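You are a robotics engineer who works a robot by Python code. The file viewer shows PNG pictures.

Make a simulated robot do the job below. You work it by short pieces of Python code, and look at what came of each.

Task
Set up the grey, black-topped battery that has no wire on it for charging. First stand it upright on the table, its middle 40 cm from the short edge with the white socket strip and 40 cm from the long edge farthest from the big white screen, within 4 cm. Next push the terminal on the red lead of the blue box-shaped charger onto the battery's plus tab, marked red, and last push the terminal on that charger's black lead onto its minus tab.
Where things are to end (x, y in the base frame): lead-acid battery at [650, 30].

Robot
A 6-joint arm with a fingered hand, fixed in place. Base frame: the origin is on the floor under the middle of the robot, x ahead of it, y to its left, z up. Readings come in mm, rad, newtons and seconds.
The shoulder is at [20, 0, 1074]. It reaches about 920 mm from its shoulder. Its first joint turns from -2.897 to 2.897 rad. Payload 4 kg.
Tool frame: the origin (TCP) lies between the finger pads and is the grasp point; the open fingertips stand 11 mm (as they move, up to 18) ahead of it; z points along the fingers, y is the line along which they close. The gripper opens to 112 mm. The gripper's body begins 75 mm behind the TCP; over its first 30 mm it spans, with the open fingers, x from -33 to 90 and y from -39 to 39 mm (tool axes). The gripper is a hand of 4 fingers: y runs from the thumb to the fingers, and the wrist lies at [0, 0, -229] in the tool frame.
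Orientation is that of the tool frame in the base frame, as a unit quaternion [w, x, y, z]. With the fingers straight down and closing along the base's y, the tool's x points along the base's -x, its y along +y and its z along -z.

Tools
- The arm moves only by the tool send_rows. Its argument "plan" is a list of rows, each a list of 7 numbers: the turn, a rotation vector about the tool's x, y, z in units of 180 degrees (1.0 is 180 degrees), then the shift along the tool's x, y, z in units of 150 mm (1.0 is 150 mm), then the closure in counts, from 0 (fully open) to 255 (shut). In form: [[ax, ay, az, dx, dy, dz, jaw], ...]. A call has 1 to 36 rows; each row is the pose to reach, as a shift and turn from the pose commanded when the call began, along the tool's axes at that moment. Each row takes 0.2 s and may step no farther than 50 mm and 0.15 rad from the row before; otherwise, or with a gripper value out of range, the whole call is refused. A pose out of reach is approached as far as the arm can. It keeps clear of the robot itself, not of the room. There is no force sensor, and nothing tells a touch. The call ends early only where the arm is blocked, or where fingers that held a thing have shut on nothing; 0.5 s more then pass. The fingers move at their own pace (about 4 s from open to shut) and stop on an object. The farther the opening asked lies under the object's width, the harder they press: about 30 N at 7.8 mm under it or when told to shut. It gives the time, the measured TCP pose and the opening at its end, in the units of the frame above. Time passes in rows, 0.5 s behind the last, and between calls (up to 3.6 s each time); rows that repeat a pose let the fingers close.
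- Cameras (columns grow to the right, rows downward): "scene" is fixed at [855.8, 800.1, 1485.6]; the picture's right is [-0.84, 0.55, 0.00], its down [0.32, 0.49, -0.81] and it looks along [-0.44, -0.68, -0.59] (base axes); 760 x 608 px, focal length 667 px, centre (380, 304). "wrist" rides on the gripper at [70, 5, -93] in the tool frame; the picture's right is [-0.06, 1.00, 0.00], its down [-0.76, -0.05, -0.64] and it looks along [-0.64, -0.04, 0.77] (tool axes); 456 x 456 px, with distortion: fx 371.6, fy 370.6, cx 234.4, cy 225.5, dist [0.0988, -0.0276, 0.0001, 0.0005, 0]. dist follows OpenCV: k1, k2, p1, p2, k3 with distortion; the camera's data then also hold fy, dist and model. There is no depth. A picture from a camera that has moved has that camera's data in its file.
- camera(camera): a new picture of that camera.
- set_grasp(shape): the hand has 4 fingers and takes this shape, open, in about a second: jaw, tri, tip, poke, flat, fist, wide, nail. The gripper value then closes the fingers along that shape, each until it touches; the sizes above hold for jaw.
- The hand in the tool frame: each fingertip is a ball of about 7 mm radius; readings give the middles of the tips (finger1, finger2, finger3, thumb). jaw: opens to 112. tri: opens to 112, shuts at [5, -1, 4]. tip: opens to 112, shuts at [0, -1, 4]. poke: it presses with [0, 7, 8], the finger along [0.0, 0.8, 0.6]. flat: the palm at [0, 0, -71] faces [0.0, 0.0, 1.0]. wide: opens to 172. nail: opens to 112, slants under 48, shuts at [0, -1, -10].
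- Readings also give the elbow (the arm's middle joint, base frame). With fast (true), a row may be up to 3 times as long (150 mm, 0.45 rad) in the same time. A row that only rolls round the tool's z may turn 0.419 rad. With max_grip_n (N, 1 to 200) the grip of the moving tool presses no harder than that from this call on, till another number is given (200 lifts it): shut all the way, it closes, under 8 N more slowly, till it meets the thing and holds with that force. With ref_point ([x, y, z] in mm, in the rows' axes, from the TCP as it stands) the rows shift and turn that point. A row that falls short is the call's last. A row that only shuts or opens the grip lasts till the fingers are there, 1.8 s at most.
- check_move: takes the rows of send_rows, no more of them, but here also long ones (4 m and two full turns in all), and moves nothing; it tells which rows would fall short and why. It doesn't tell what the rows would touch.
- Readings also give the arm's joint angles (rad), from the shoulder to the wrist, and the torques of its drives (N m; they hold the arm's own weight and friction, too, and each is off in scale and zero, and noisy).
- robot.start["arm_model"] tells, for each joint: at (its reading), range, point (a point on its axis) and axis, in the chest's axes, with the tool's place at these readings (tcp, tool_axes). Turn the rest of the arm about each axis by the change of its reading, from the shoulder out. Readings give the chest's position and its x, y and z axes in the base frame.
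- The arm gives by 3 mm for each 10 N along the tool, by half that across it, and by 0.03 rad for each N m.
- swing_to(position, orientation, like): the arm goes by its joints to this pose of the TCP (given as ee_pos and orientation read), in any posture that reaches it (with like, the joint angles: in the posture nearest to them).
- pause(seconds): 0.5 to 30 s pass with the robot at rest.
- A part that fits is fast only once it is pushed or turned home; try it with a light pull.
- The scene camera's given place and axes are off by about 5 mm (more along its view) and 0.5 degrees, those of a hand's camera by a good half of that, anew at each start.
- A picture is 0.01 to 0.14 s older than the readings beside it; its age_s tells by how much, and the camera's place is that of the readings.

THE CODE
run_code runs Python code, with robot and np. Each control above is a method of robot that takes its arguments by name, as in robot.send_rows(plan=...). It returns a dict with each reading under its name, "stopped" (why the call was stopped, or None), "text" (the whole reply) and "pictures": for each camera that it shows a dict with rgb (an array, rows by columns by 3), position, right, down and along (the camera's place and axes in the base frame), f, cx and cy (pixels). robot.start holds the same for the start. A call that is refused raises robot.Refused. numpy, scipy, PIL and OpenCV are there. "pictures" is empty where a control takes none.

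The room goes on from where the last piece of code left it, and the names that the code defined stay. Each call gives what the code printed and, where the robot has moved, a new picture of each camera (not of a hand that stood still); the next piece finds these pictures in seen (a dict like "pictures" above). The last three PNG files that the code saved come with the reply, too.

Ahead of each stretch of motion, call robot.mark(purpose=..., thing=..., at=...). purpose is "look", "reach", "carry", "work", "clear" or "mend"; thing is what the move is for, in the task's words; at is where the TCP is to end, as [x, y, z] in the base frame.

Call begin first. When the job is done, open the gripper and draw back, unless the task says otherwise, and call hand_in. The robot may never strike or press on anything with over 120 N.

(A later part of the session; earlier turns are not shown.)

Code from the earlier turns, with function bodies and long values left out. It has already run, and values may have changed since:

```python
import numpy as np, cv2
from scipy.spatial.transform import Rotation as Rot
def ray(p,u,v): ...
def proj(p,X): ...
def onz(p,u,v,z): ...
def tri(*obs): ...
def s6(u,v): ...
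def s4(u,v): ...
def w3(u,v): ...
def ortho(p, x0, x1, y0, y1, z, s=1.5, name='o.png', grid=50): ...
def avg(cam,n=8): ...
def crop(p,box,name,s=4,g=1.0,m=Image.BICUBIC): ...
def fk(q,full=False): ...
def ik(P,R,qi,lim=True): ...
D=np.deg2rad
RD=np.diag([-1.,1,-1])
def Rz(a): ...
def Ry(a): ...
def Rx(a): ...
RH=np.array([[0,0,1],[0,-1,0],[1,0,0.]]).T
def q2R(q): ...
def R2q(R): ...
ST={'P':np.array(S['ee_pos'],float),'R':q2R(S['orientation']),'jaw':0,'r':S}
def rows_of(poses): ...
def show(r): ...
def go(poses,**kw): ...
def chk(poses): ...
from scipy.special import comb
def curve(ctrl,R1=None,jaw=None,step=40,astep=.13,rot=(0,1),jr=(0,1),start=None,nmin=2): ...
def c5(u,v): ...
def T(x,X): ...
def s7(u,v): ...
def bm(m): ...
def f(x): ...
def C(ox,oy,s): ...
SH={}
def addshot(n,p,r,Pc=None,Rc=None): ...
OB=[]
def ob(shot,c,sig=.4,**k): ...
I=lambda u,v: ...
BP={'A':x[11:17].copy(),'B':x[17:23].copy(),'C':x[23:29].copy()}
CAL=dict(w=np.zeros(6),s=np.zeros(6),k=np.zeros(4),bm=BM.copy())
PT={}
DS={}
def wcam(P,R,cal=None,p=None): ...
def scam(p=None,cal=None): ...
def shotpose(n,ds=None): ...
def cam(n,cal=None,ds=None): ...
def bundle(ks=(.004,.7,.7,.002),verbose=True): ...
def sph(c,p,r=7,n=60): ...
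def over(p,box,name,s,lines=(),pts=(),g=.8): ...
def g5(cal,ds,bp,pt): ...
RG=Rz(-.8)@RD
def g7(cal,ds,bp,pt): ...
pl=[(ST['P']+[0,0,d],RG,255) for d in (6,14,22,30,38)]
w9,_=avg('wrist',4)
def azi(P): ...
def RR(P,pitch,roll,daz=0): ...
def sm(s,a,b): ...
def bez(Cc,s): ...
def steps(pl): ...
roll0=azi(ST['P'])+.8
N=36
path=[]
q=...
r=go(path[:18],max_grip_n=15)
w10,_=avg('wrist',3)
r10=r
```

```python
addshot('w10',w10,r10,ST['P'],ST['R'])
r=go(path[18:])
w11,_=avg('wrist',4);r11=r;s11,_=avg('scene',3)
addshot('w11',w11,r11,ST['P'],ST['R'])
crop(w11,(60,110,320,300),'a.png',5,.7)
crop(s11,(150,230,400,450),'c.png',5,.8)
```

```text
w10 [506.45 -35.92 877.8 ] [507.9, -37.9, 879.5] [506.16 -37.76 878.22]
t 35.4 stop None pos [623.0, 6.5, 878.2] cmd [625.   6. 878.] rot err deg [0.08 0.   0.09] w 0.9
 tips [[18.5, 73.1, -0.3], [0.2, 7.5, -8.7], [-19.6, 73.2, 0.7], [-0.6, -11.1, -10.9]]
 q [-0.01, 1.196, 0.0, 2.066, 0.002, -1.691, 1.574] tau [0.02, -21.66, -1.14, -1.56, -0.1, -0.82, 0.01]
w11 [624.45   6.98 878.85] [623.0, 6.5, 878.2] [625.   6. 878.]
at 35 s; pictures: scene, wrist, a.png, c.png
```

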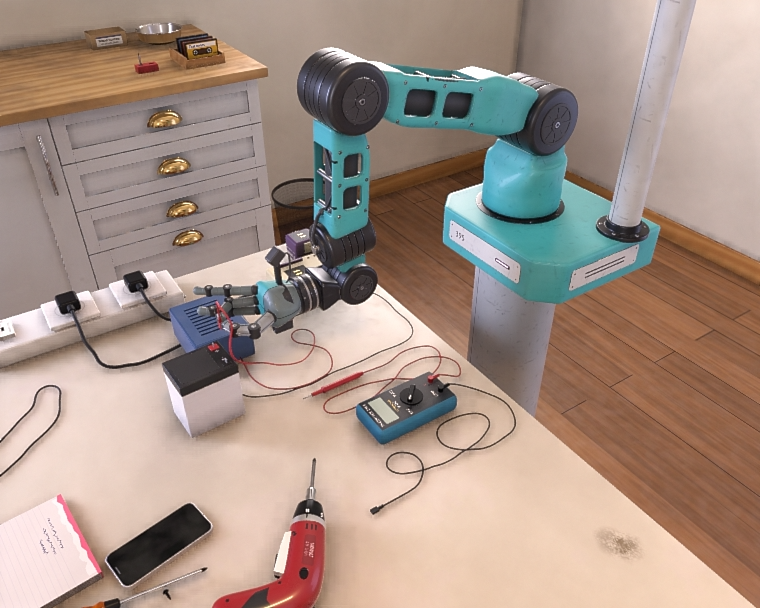

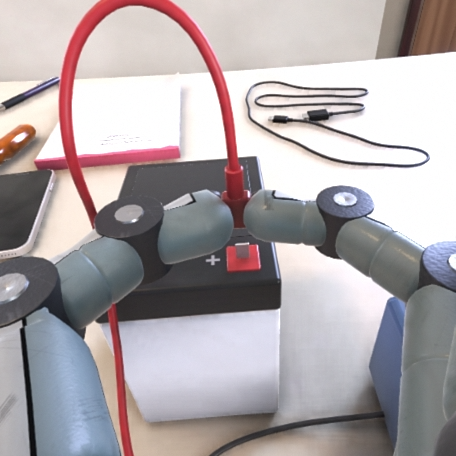

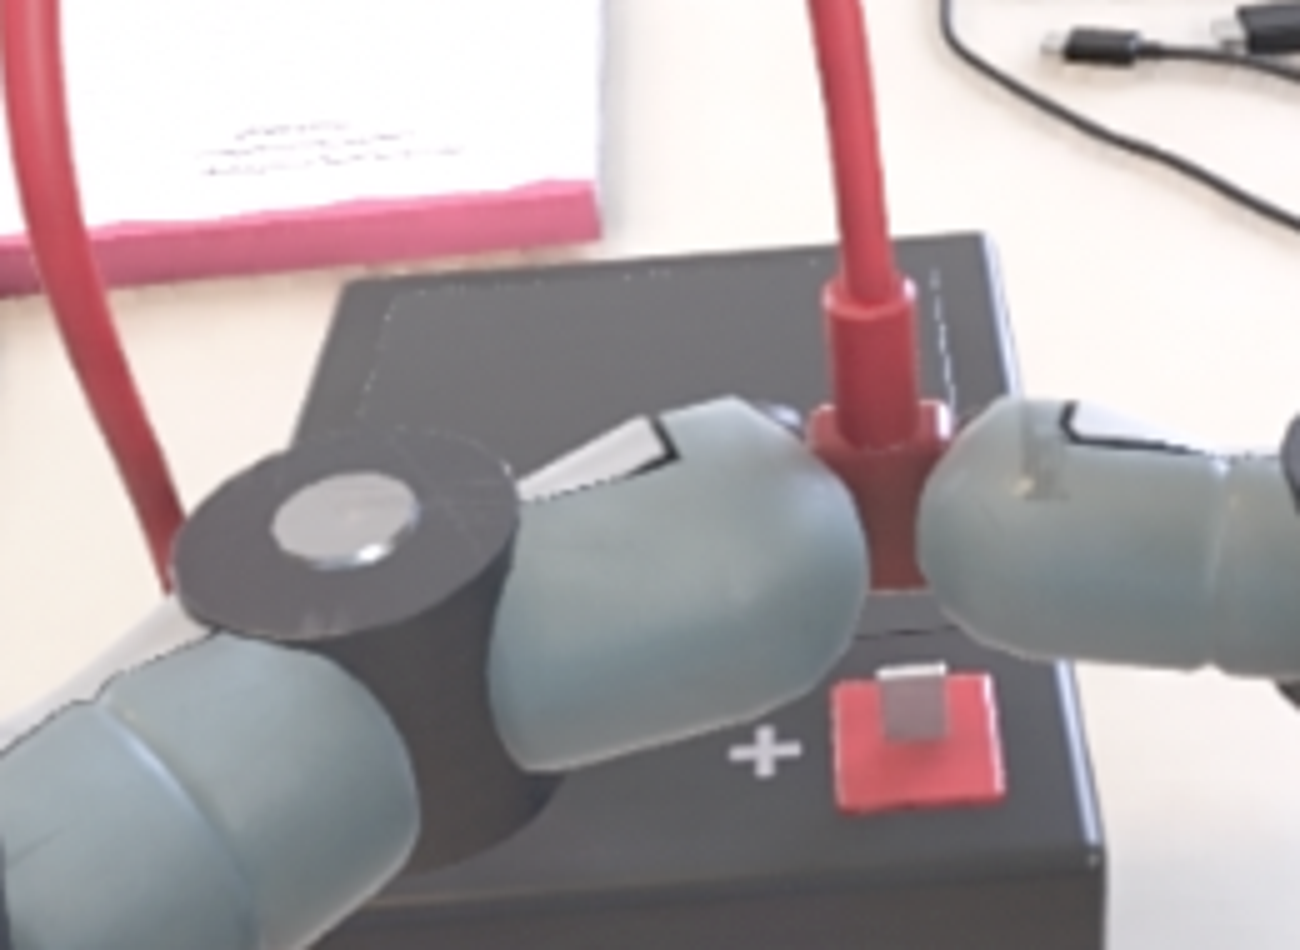

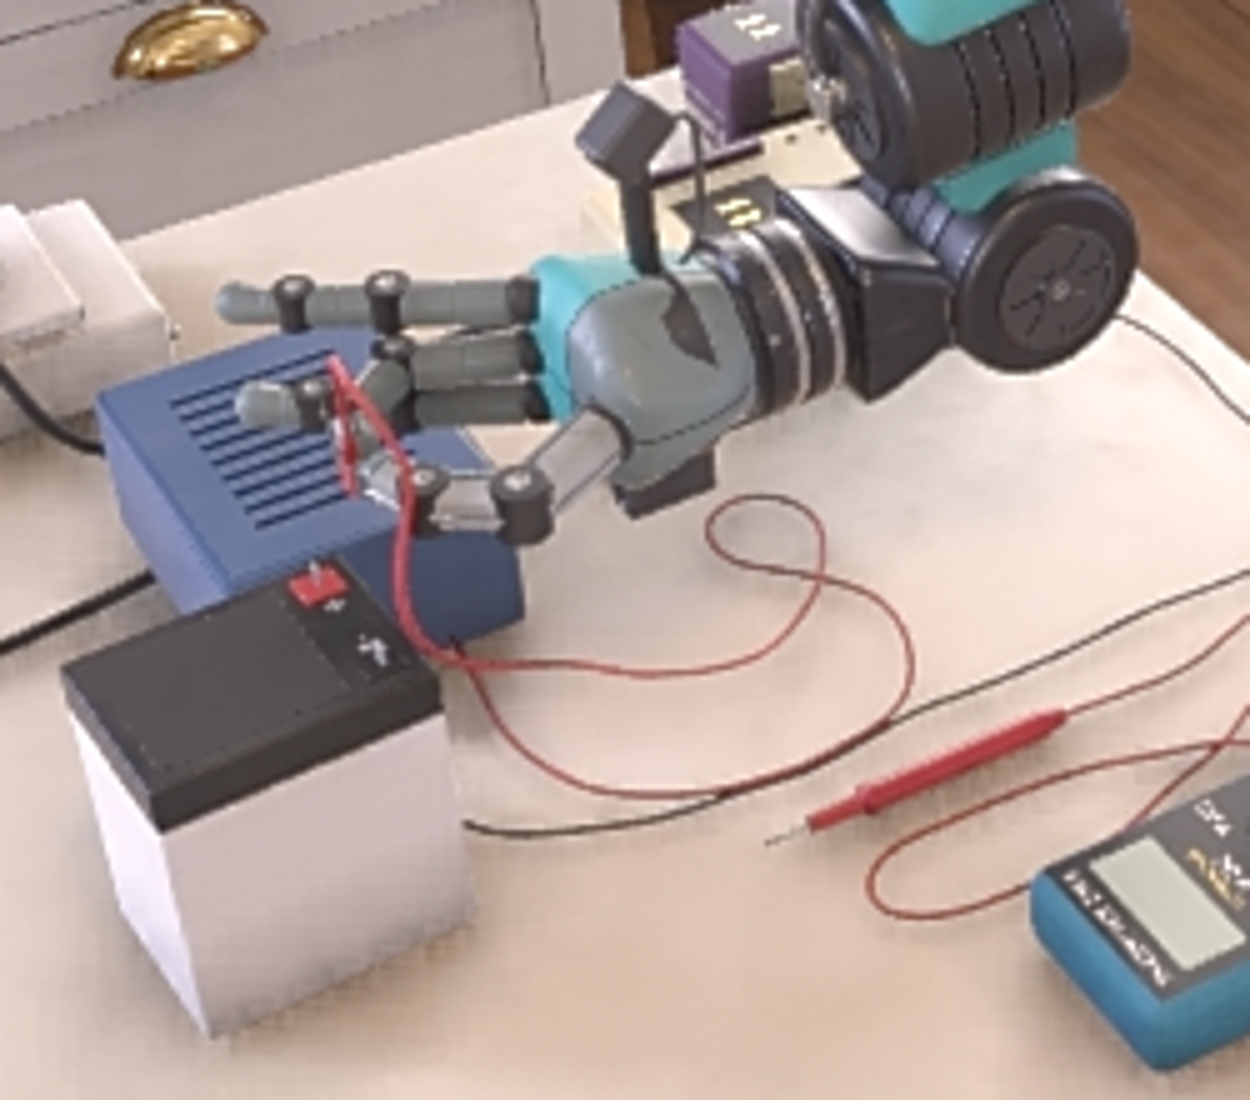

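```python
crop(w11,(195,155,285,285),'a.png',11,.7)
crop(w11,(90,150,300,430),'b.png',5,.55)
crop(s11,(195,295,255,370),'c.png',16,.8)
```

```text
at 35 s; pictures: a.png, b.png, c.png
```

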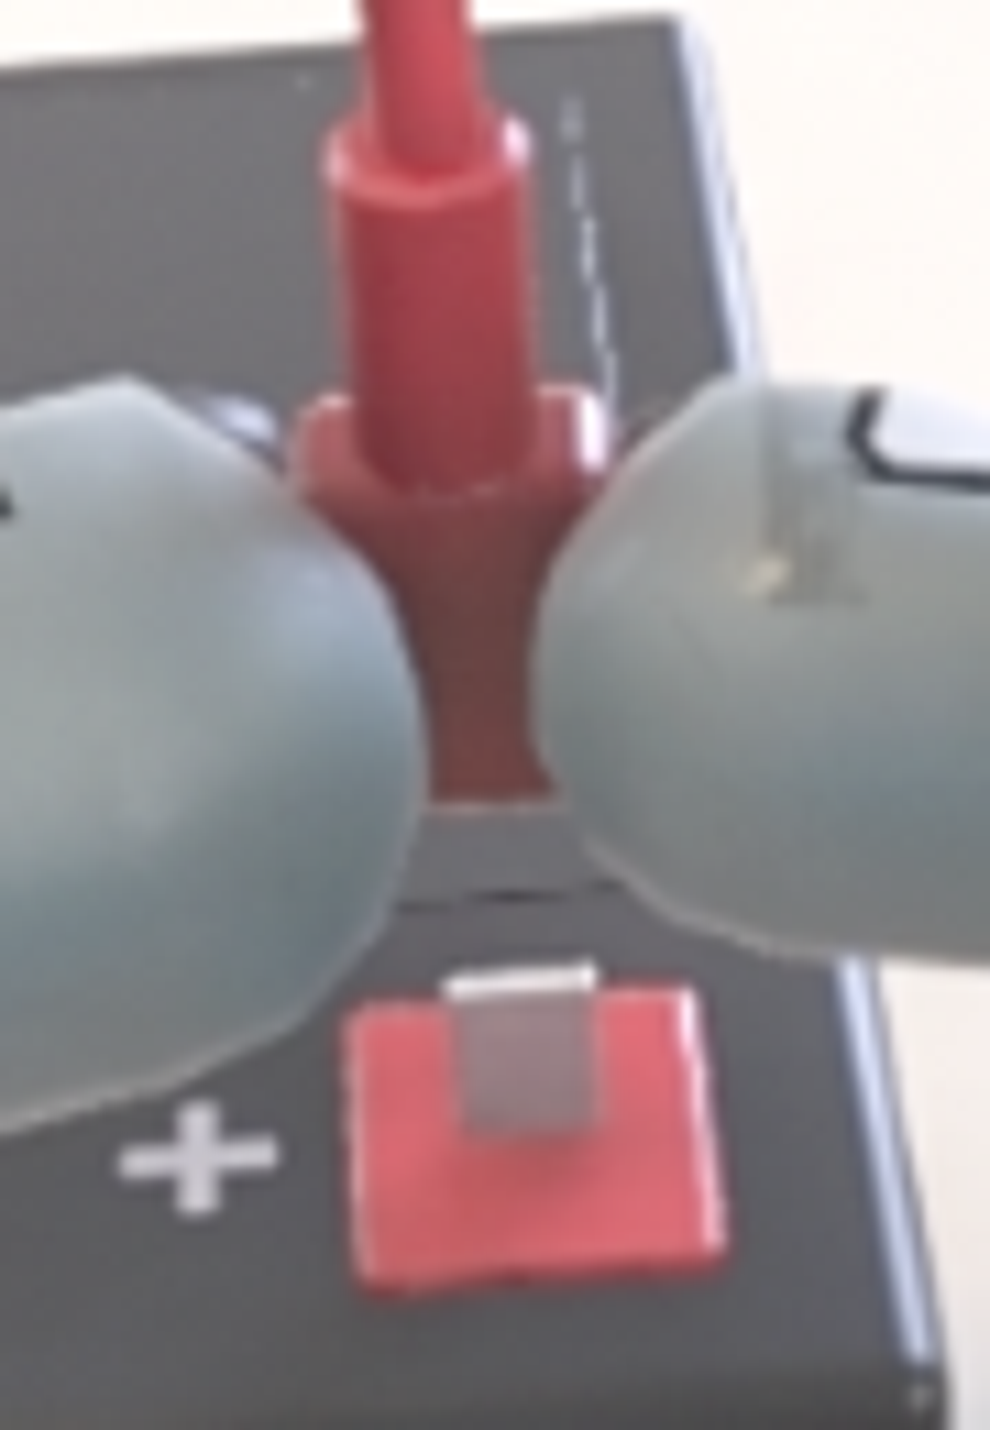

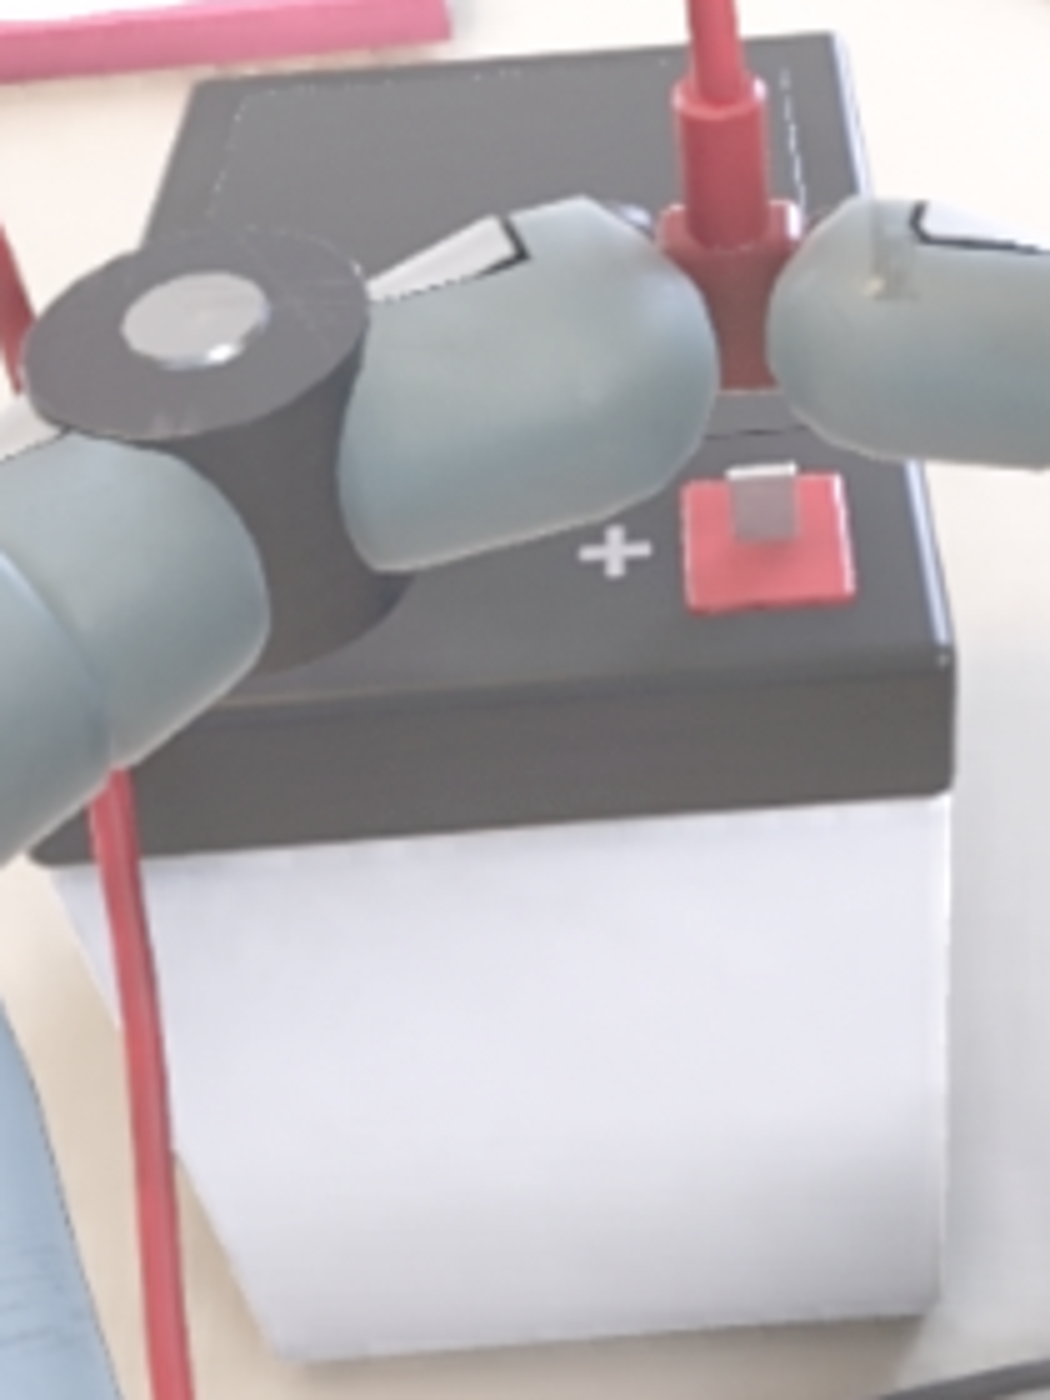

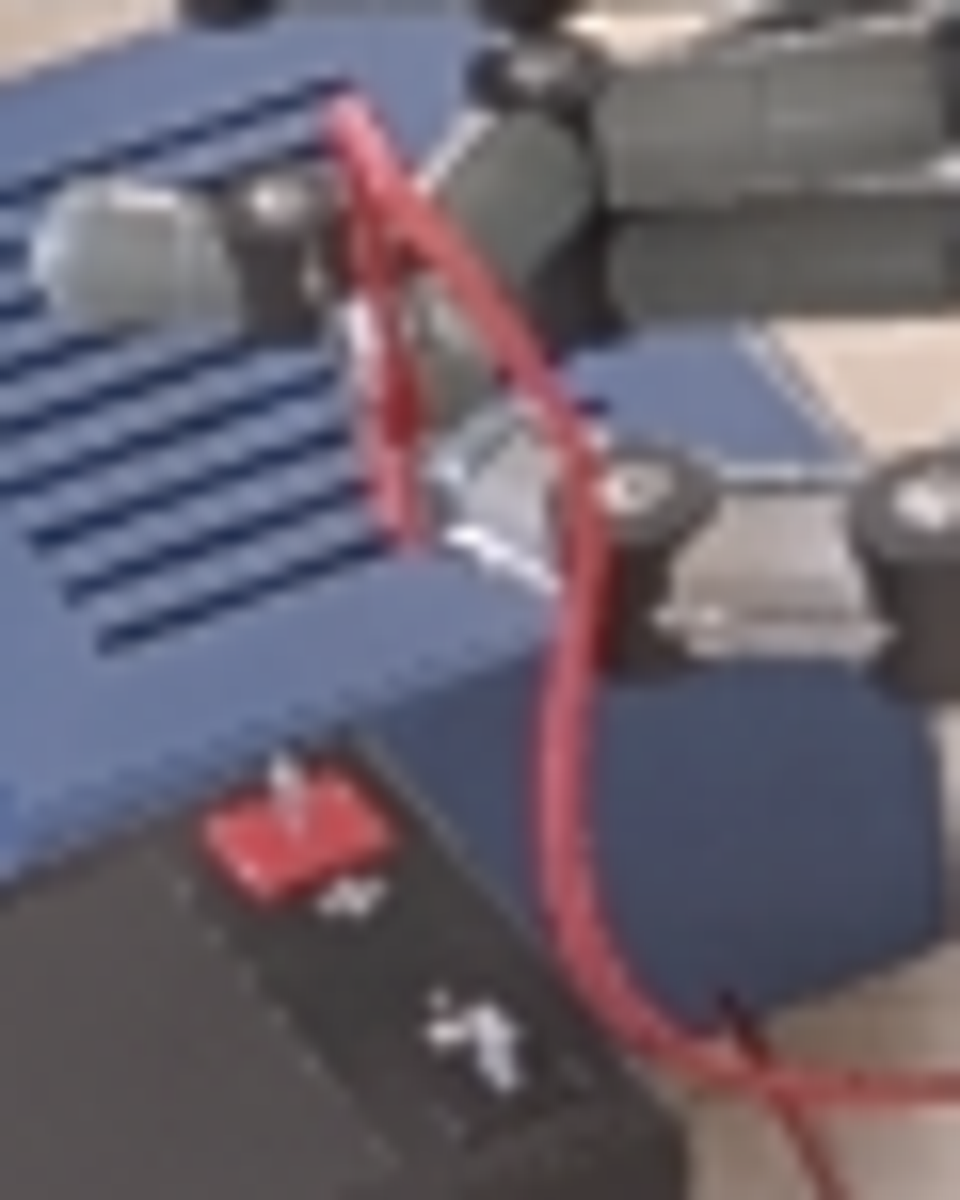

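```python
del SH['w10']
ob('w11',C(195,155,11),D_plus=(197,1157),D_rbl=(603,1130),D_rbr=(461,1138),D_rtl=(600,985),D_rtr=(447,999))
ob('w11',C(90,150,5),sig=.8,D_pfl=(781,57),D_pfr=(244,95),b1=(937,1315),b2=(285,1363),f1=(836,32),f2=(195,83))
ob('w5',w3,sig=.8,b1=(592,196),b2=(933,170),usb=(583,1150));ob('w5',C(170,110,7),sig=.8,f1=(252,1251),f2=(1150,1204));ob('w11',C(60,110,5),sig=.8,usb=(1103,45))
OB[:]=[o for o in OB if not(o[0]=='s' and o[1]=='D_plus')]
ob('s',C(195,295,16),sig=.3,D_plus=(352,896))
sd=bundle(verbose=False)
print(CAL['w'][:3],np.rad2deg(CAL['w'][3:]),sd[0]['w'][:3],CAL['bm']);print(BP['D'][:3],np.rad2deg(BP['D'][3:]),DS['w11'][:3],np.rad2deg(DS['w11'][3:]))
for n in ['tfl','tfr','trl','trr','tb','b1','b2','f1','f2']: print(n,PT[n])
def term_lines(P,R,t,L=10.3,W=7.6,H=4.0,BL=8.8,BR=2.1):
    # t: mouth centre in tool frame + rotvec(deg); terminal x runs from the mouth to the lead
    Rt=Rot.from_rotvec(D(np.array(t[3:]))).as_matrix();f=lambda X:(np.array(X,float)@Rt.T+t[:3])@R.T+P
    w,h=W/2,H/2;ls=[]
    for x in (0,L): ls.append(f([[x,-w,-h],[x,w,-h],[x,w,h],[x,-w,h],[x,-w,-h]]))
    for y in(-w,w):
        for z in(-h,h): ls.append(f([[0,y,z],[L,y,z]]))
    a=np.linspace(0,2*np.pi,30);ls.append(f(np.c_[a*0+L+BL,BR*np.cos(a),BR*np.sin(a)]))
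    for y in(-BR,BR): ls.append(f([[L,y,0],[L+BL,y,0]]))
    return ls
def tab_lines(sg):
    ys,yt,w,zb,zt=CAL['bm'][:5];y=sg*yt
    return [T(BP['D'],np.array([[-.4,y-w,zb],[-.4,y-w,zt],[-.4,y+w,zt],[-.4,y+w,zb],[-.4,y-w,zb]])),T(BP['D'],np.array([[-.4,y-w,zt],[.4,y-w,zt],[.4,y+w,zt],[-.4,y+w,zt]])),T(BP['D'],np.array([[-6.5,y-6,0],[6.5,y-6,0],[6.5,y+6,0],[-6.5,y+6,0],[-6.5,y-6,0]]))]
# terminal on the table in w7, as a check of the model
P,R=shotpose('w7');m=R.T@((PT['tfl']+PT['tfr'])/2-[0,0,2]-P);print('w7 mouth',m)
over(cam('w7'),(205,155,275,235),'a.png',14,term_lines(P,R,np.r_[m,0,0,-.3]))
P,R=shotpose('w11');c=cam('w11')
o,d=ray(c,*C(195,155,11)(490,803));o=R.T@(o-P);d=R.T@d
for z in(-6.5,-6,-5.5,-5): print('front edge',o+d*(z-o[2])/d[2])
TT=np.array([-7.4,-1.7,-3.5,0,0,0.])
over(c,(195,155,285,285),'b.png',11,term_lines(P,R,TT)+tab_lines(-1))
over(scam(s11),(200,310,240,360),'c.png',24,term_lines(P,R,TT)+tab_lines(-1))
```

```text
[-2.91  2.72 10.47] [0.02 0.28 0.14] [0.32 0.31 0.65] [11.73 22.04  2.46  0.04  6.8  12.53 71.28 27.99 -0.35  0.98 -0.21]
[636.09  29.98 841.19] [ 0.03 -0.04  2.72] [0.18 0.16 0.08] [-0.02 -0.01 -0.01]
tfl [479.84 -95.21 743.66]
tfr [479.85 -87.52 743.65]
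trl [469.65 -94.9  739.8 ]
trr [469.71 -87.57 739.8 ]
tb [460.78 -91.31 743.89]
b1 [625.83  -4.43 739.62]
b2 [623.6   63.26 738.19]
f1 [713.68  -0.23 840.32]
f2 [710.58  67.79 839.95]
w7 mouth [-8.47 -0.92 -1.29]
front edge [-6.26 -1.14 -6.5 ]
front edge [-6.68 -1.15 -6.  ]
front edge [-7.11 -1.17 -5.5 ]
front edge [-7.53 -1.18 -5.  ]
at 35 s; pictures: a.png, b.png, c.png
```

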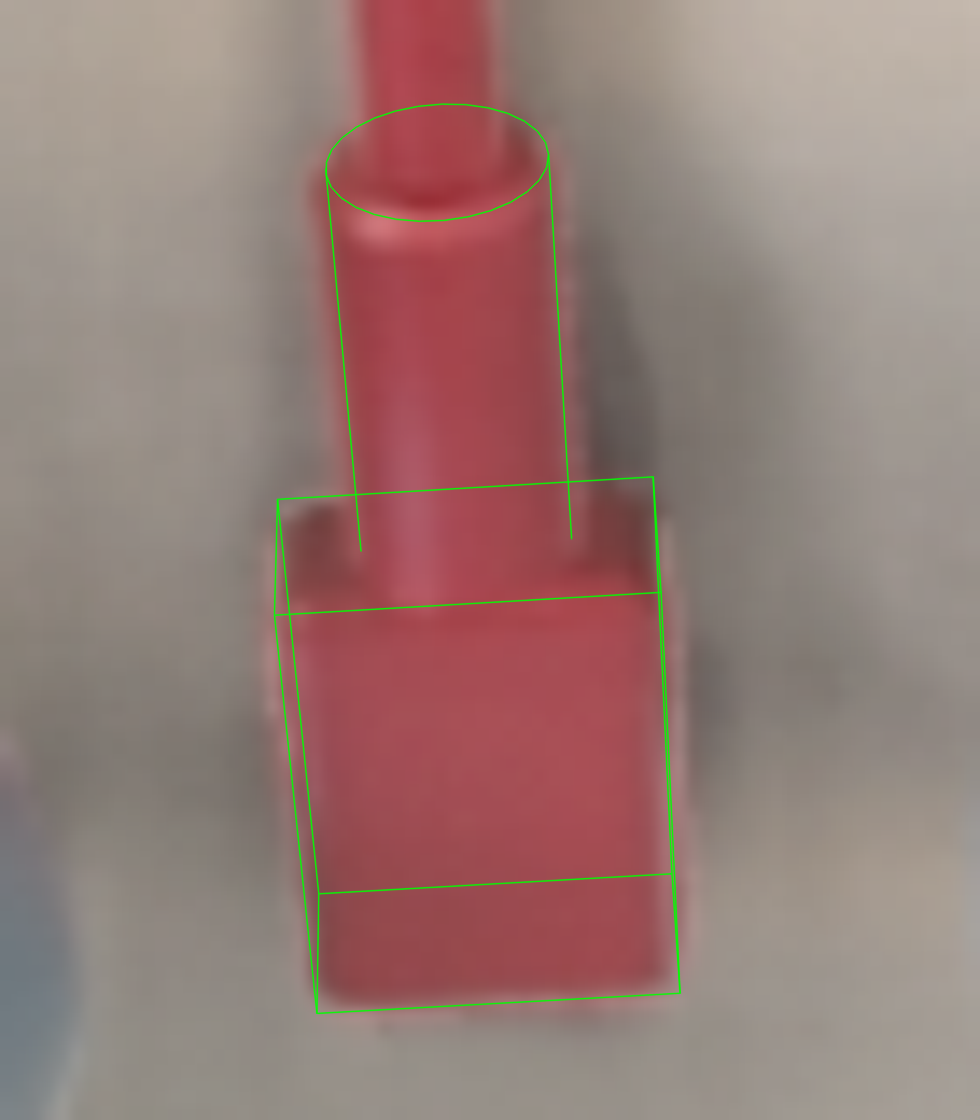

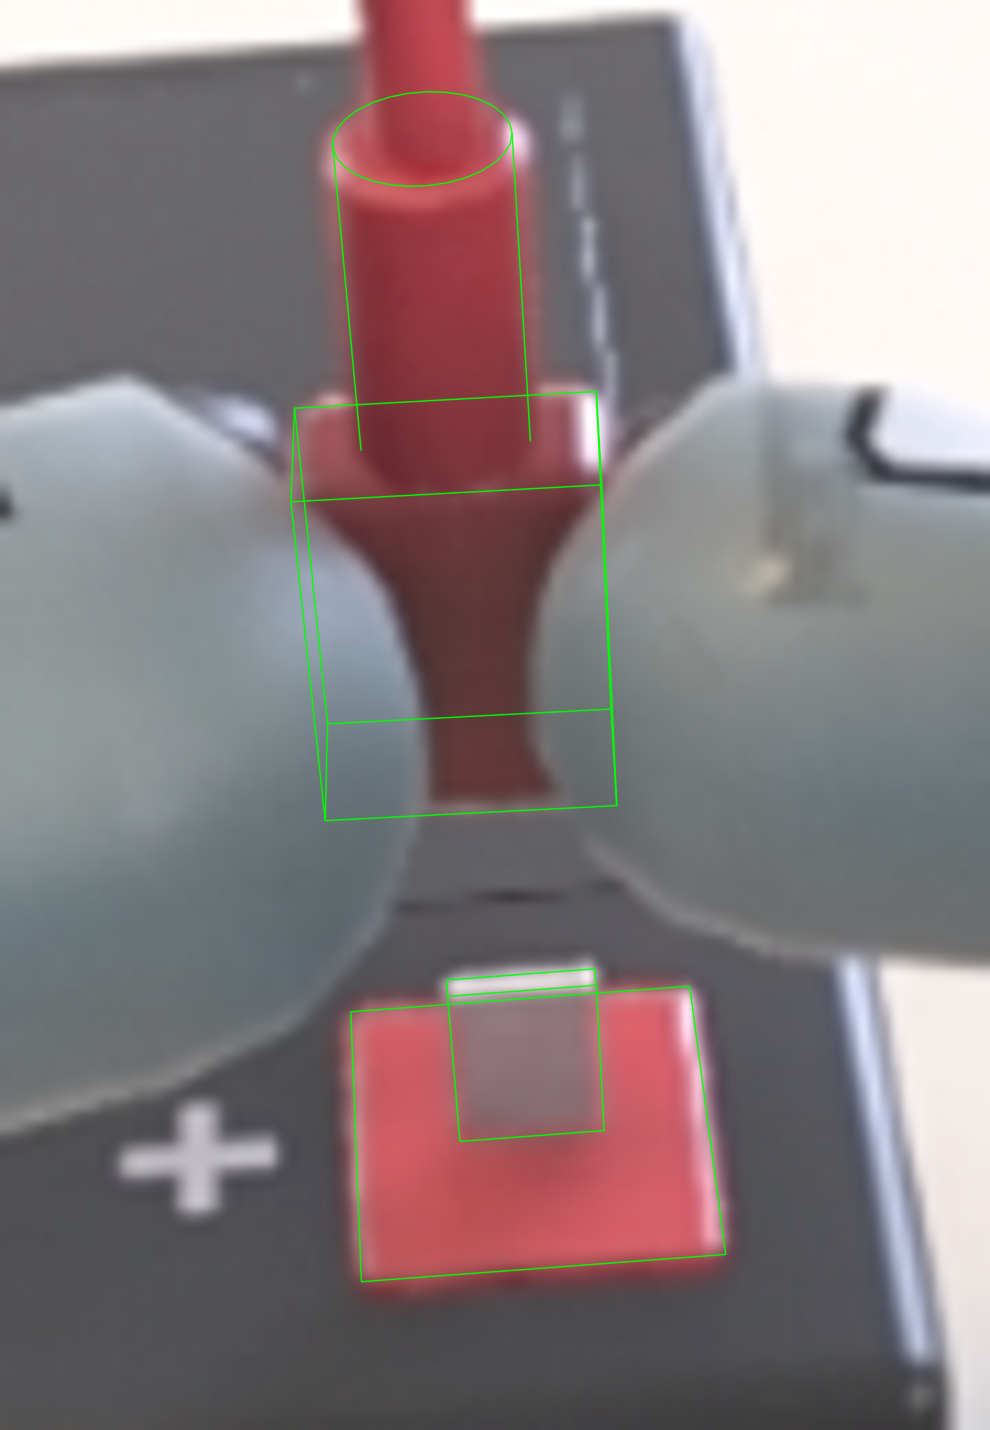

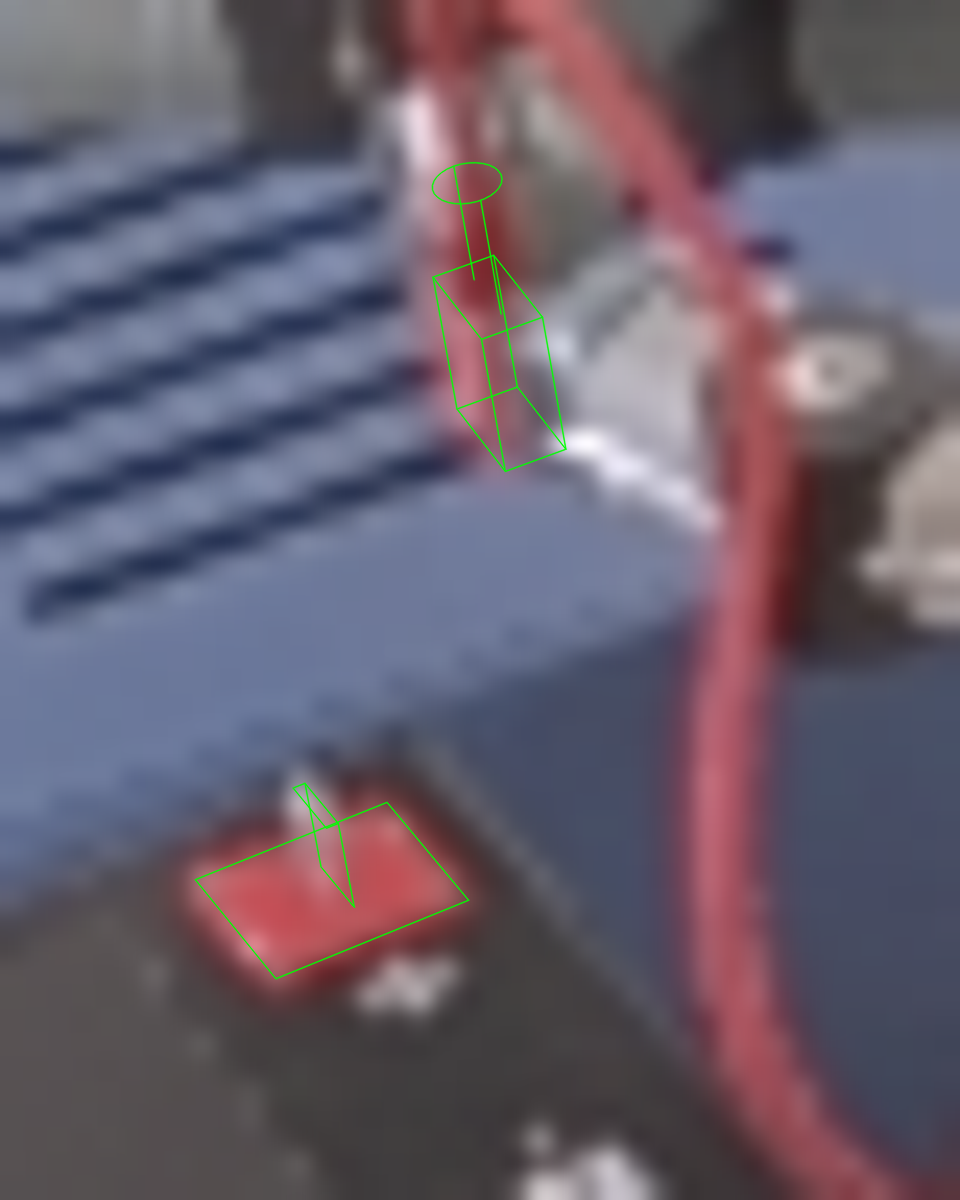

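```python
TT=np.array([-7.55,-1.65,-2.95,0,2,0.])
def tabtop(sg): return T(BP['D'],np.array([0,sg*CAL['bm'][1],CAL['bm'][4]]))
P,R=shotpose('w11');off=ST['P']-P;print('cmd-est',off,np.rad2deg(Rot.from_matrix(ST['R']@R.T).as_rotvec()))
RI=Rz(2.4)@Ry(2)@RH
print('axis',RI@Rot.from_rotvec(D(TT[3:])).apply([1,0,0]))
Pt=tabtop(-1)+[0,0,3]-RI@TT[:3]+off;print(Pt,ik(Pt,RI,r11['joint angles']))
robot.mark(purpose='carry',thing='terminal on the red lead',at=Pt.tolist())
r=go(curve([Pt+[0,0,12],Pt],RI,step=6))
w12,_=avg('wrist',4);r12=r;s12,_=avg('scene',3)
addshot('w12',w12,r12,ST['P']-off,ST['R'])
P,R=shotpose('w12');c=cam('w12')
over(c,(180,155,290,285),'b.png',11,term_lines(P,R,TT)+tab_lines(-1))
over(scam(s12),(195,320,235,370),'c.png',24,term_lines(P,R,TT)+tab_lines(-1))
crop(w12,(60,120,310,430),'a.png',4,.55)
```

```text
cmd-est [ 0.67 -0.66 -0.43] [-0.03  0.03 -0.04]
axis [-0.  0.  1.]
[641.08   5.79 857.99] (array([-0.03,  1.23,  0.  ,  1.99,  0.22, -1.62,  1.79]), np.float64(1.232401016330709e-15))
t 36.8 stop None pos [640.6, 4.2, 858.6] cmd [641.08   5.79 857.99] rot err deg [-0.12 -0.06 -0.29] w 0.9
 tips [[18.5, 73.1, -0.3], [0.2, 7.5, -8.7], [-19.6, 73.2, 0.7], [-0.6, -11.1, -10.9]]
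 q [-0.03, 1.232, 0.0, 1.99, 0.213, -1.62, 1.78] tau [0.39, -21.92, -0.76, -1.3, 0.13, -0.95, -0.01]
w12 [639.76   5.34 858.02] [640.6, 4.2, 858.6] [640.41   6.45 858.42]
at 37 s; pictures: scene, wrist, b.png, c.png, a.png
```

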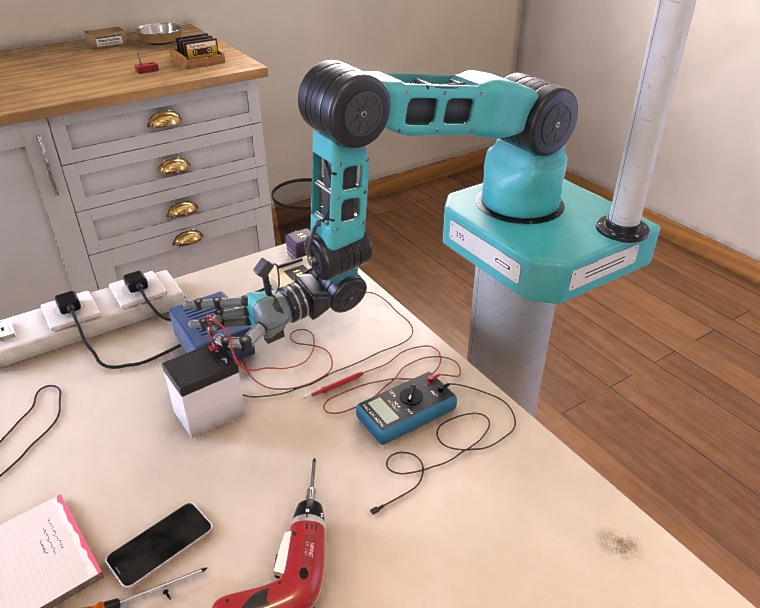

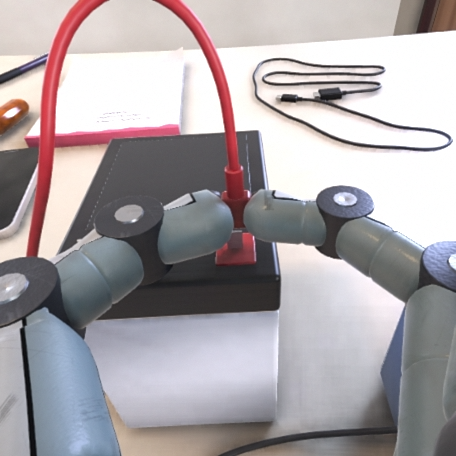

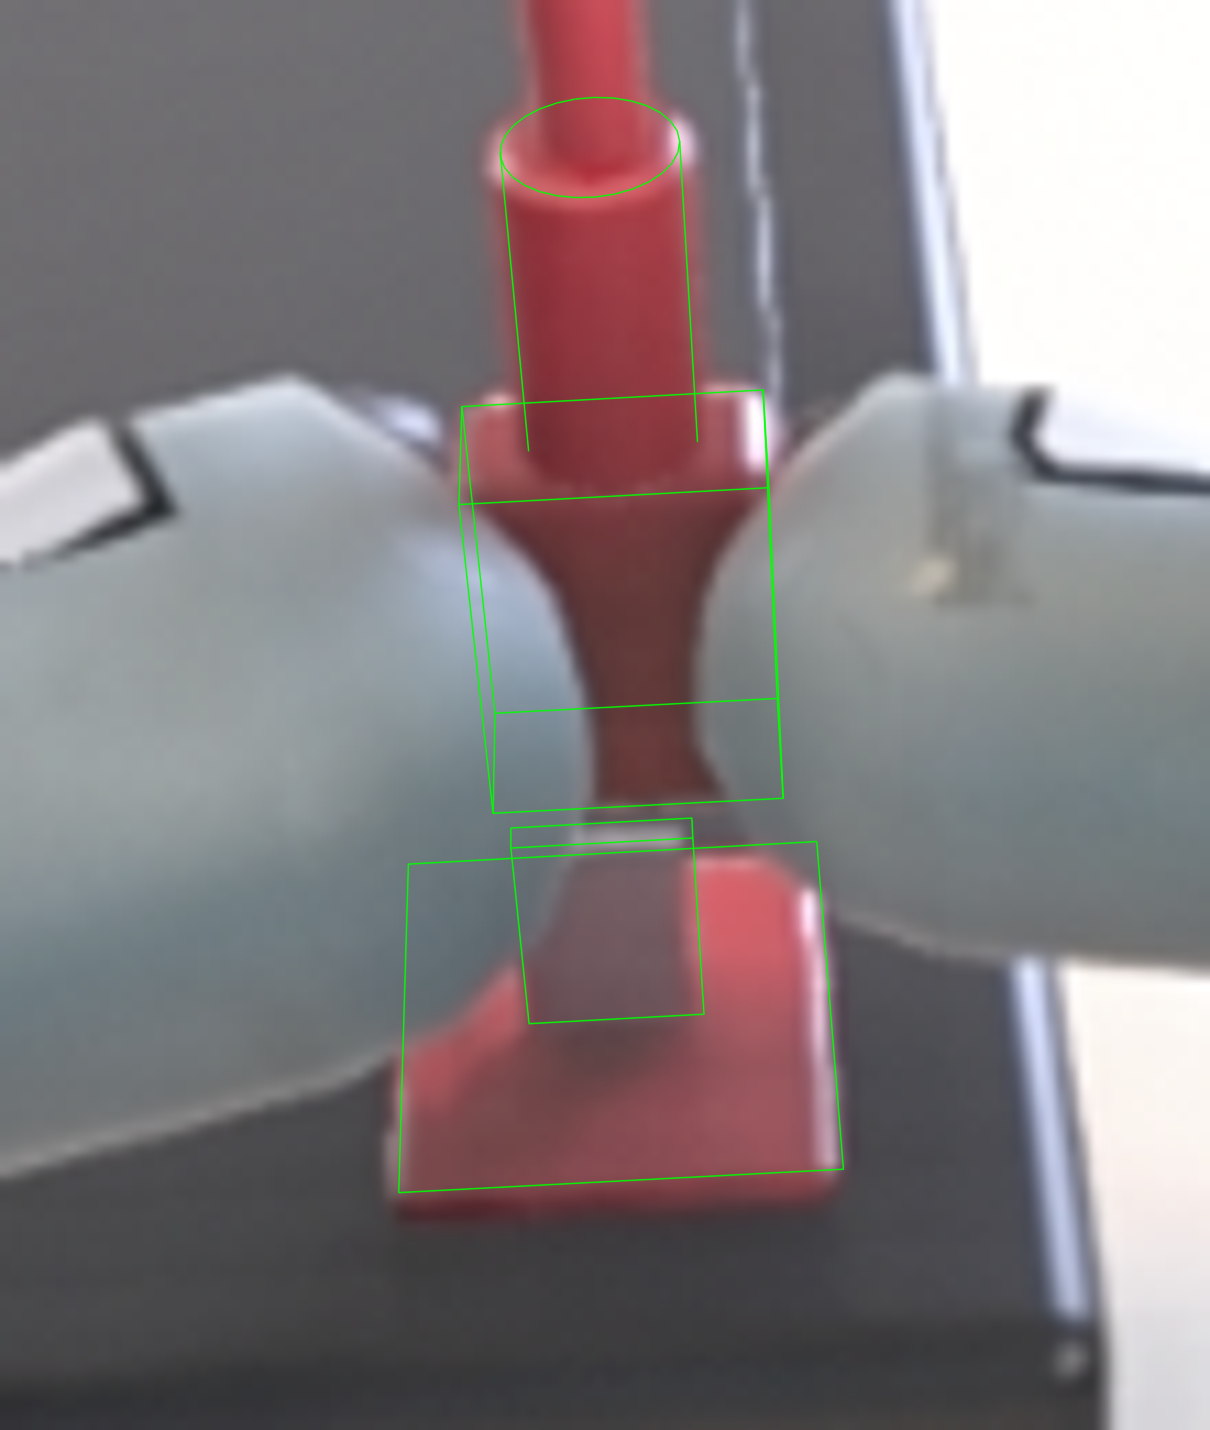

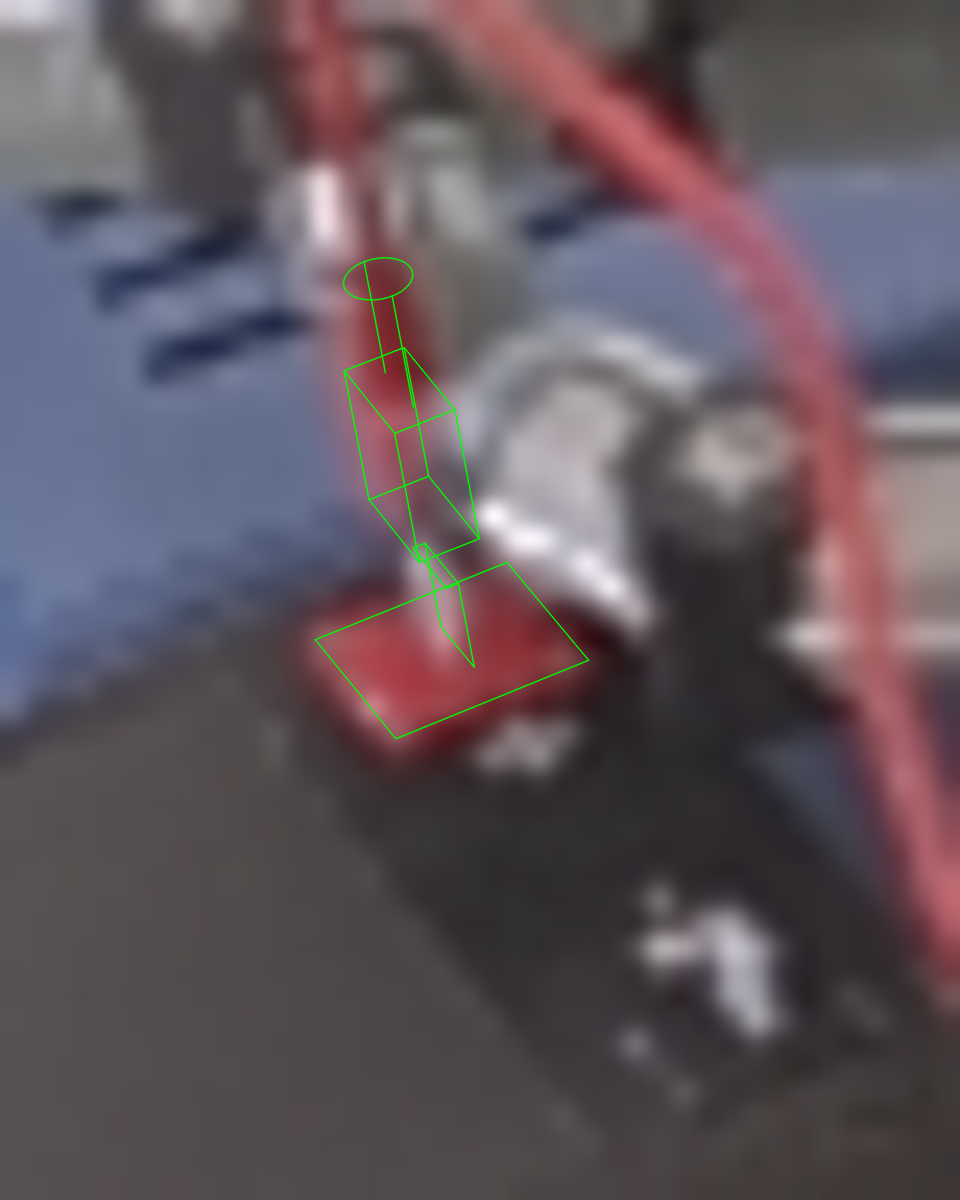

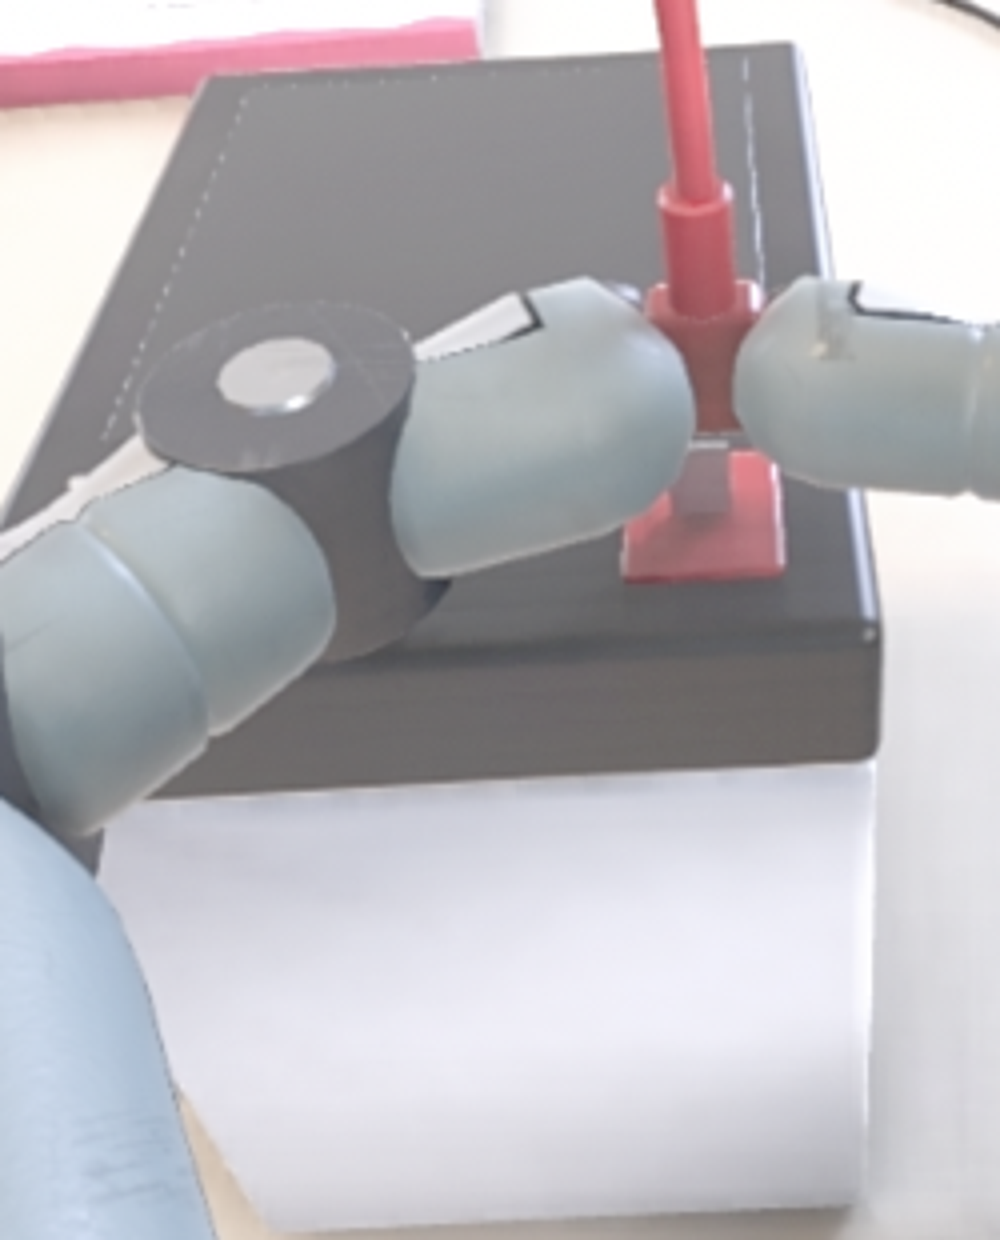

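```python
ob('w12',C(180,155,11),D_rtl=(686,845),D_rbl=(696,1022),D_rbr=(521,1032),p1=(392,1226),p2=(836,1198))
ob('w11',C(195,155,11),p1=(362,1295),p2=(725,1265))
ob('w12',C(60,120,4),sig=.6,f1=(795,42),f2=(205,77),D_pfl=(745,60),D_pfr=(250,89),b1=(865,1204),b2=(270,1232),lb=(878,759));ob('w11',C(90,150,5),sig=.6,lb=(951,790))
sd=bundle(verbose=False)
print(BP['D'][:3],DS['w12'][:3],np.rad2deg(DS['w12'][3:]),sd[1]['w12'][:3])
def rel(n,sg,TT):
    P,R=shotpose(n);Rb=Rot.from_rotvec(BP['D'][3:]).as_matrix()
    e=P+R@TT[:3]-tabtop(sg);Rt=Rb.T@R@Rot.from_rotvec(D(TT[3:])).as_matrix()
    print('mouth-tabtop',e,'ang',np.rad2deg(Rot.from_matrix(Rt@RH.T).as_rotvec()),'P',P,'cmd',ST['P']);return e
e=rel('w12',-1,TT)
# joint-based check
for r_ in (r11,r12): print(fk(r_['joint angles'])[0])
# luminance-only scene view for edge location
P,R=shotpose('w11');g=dict(s11);g['rgb']=np.repeat(s11['rgb'][:,:,:1],3,2)
over(scam(g),(200,310,240,360),'c.png',24,term_lines(P,R,TT)+tab_lines(-1),g=1)
P,R=shotpose('w12');g=dict(s12);g['rgb']=np.repeat(s12['rgb'][:,:,:1],3,2)
over(scam(g),(195,320,235,370),'b.png',24,term_lines(P,R,TT)+tab_lines(-1),g=1)
```

```text
[636.02  30.02 841.17] [ 0.17 -0.07  0.06] [0.01 0.   0.01] [0.35 0.34 0.34]
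mouth-tabtop [ 0.11 -1.25  2.97] ang [-0.12 -0.01 -0.45] P [640.42   5.26 858.41] cmd [641.08   5.79 857.99]
[624.57   6.06 877.68]
[640.53   4.7  858.78]
at 37 s; pictures: c.png, b.png
```

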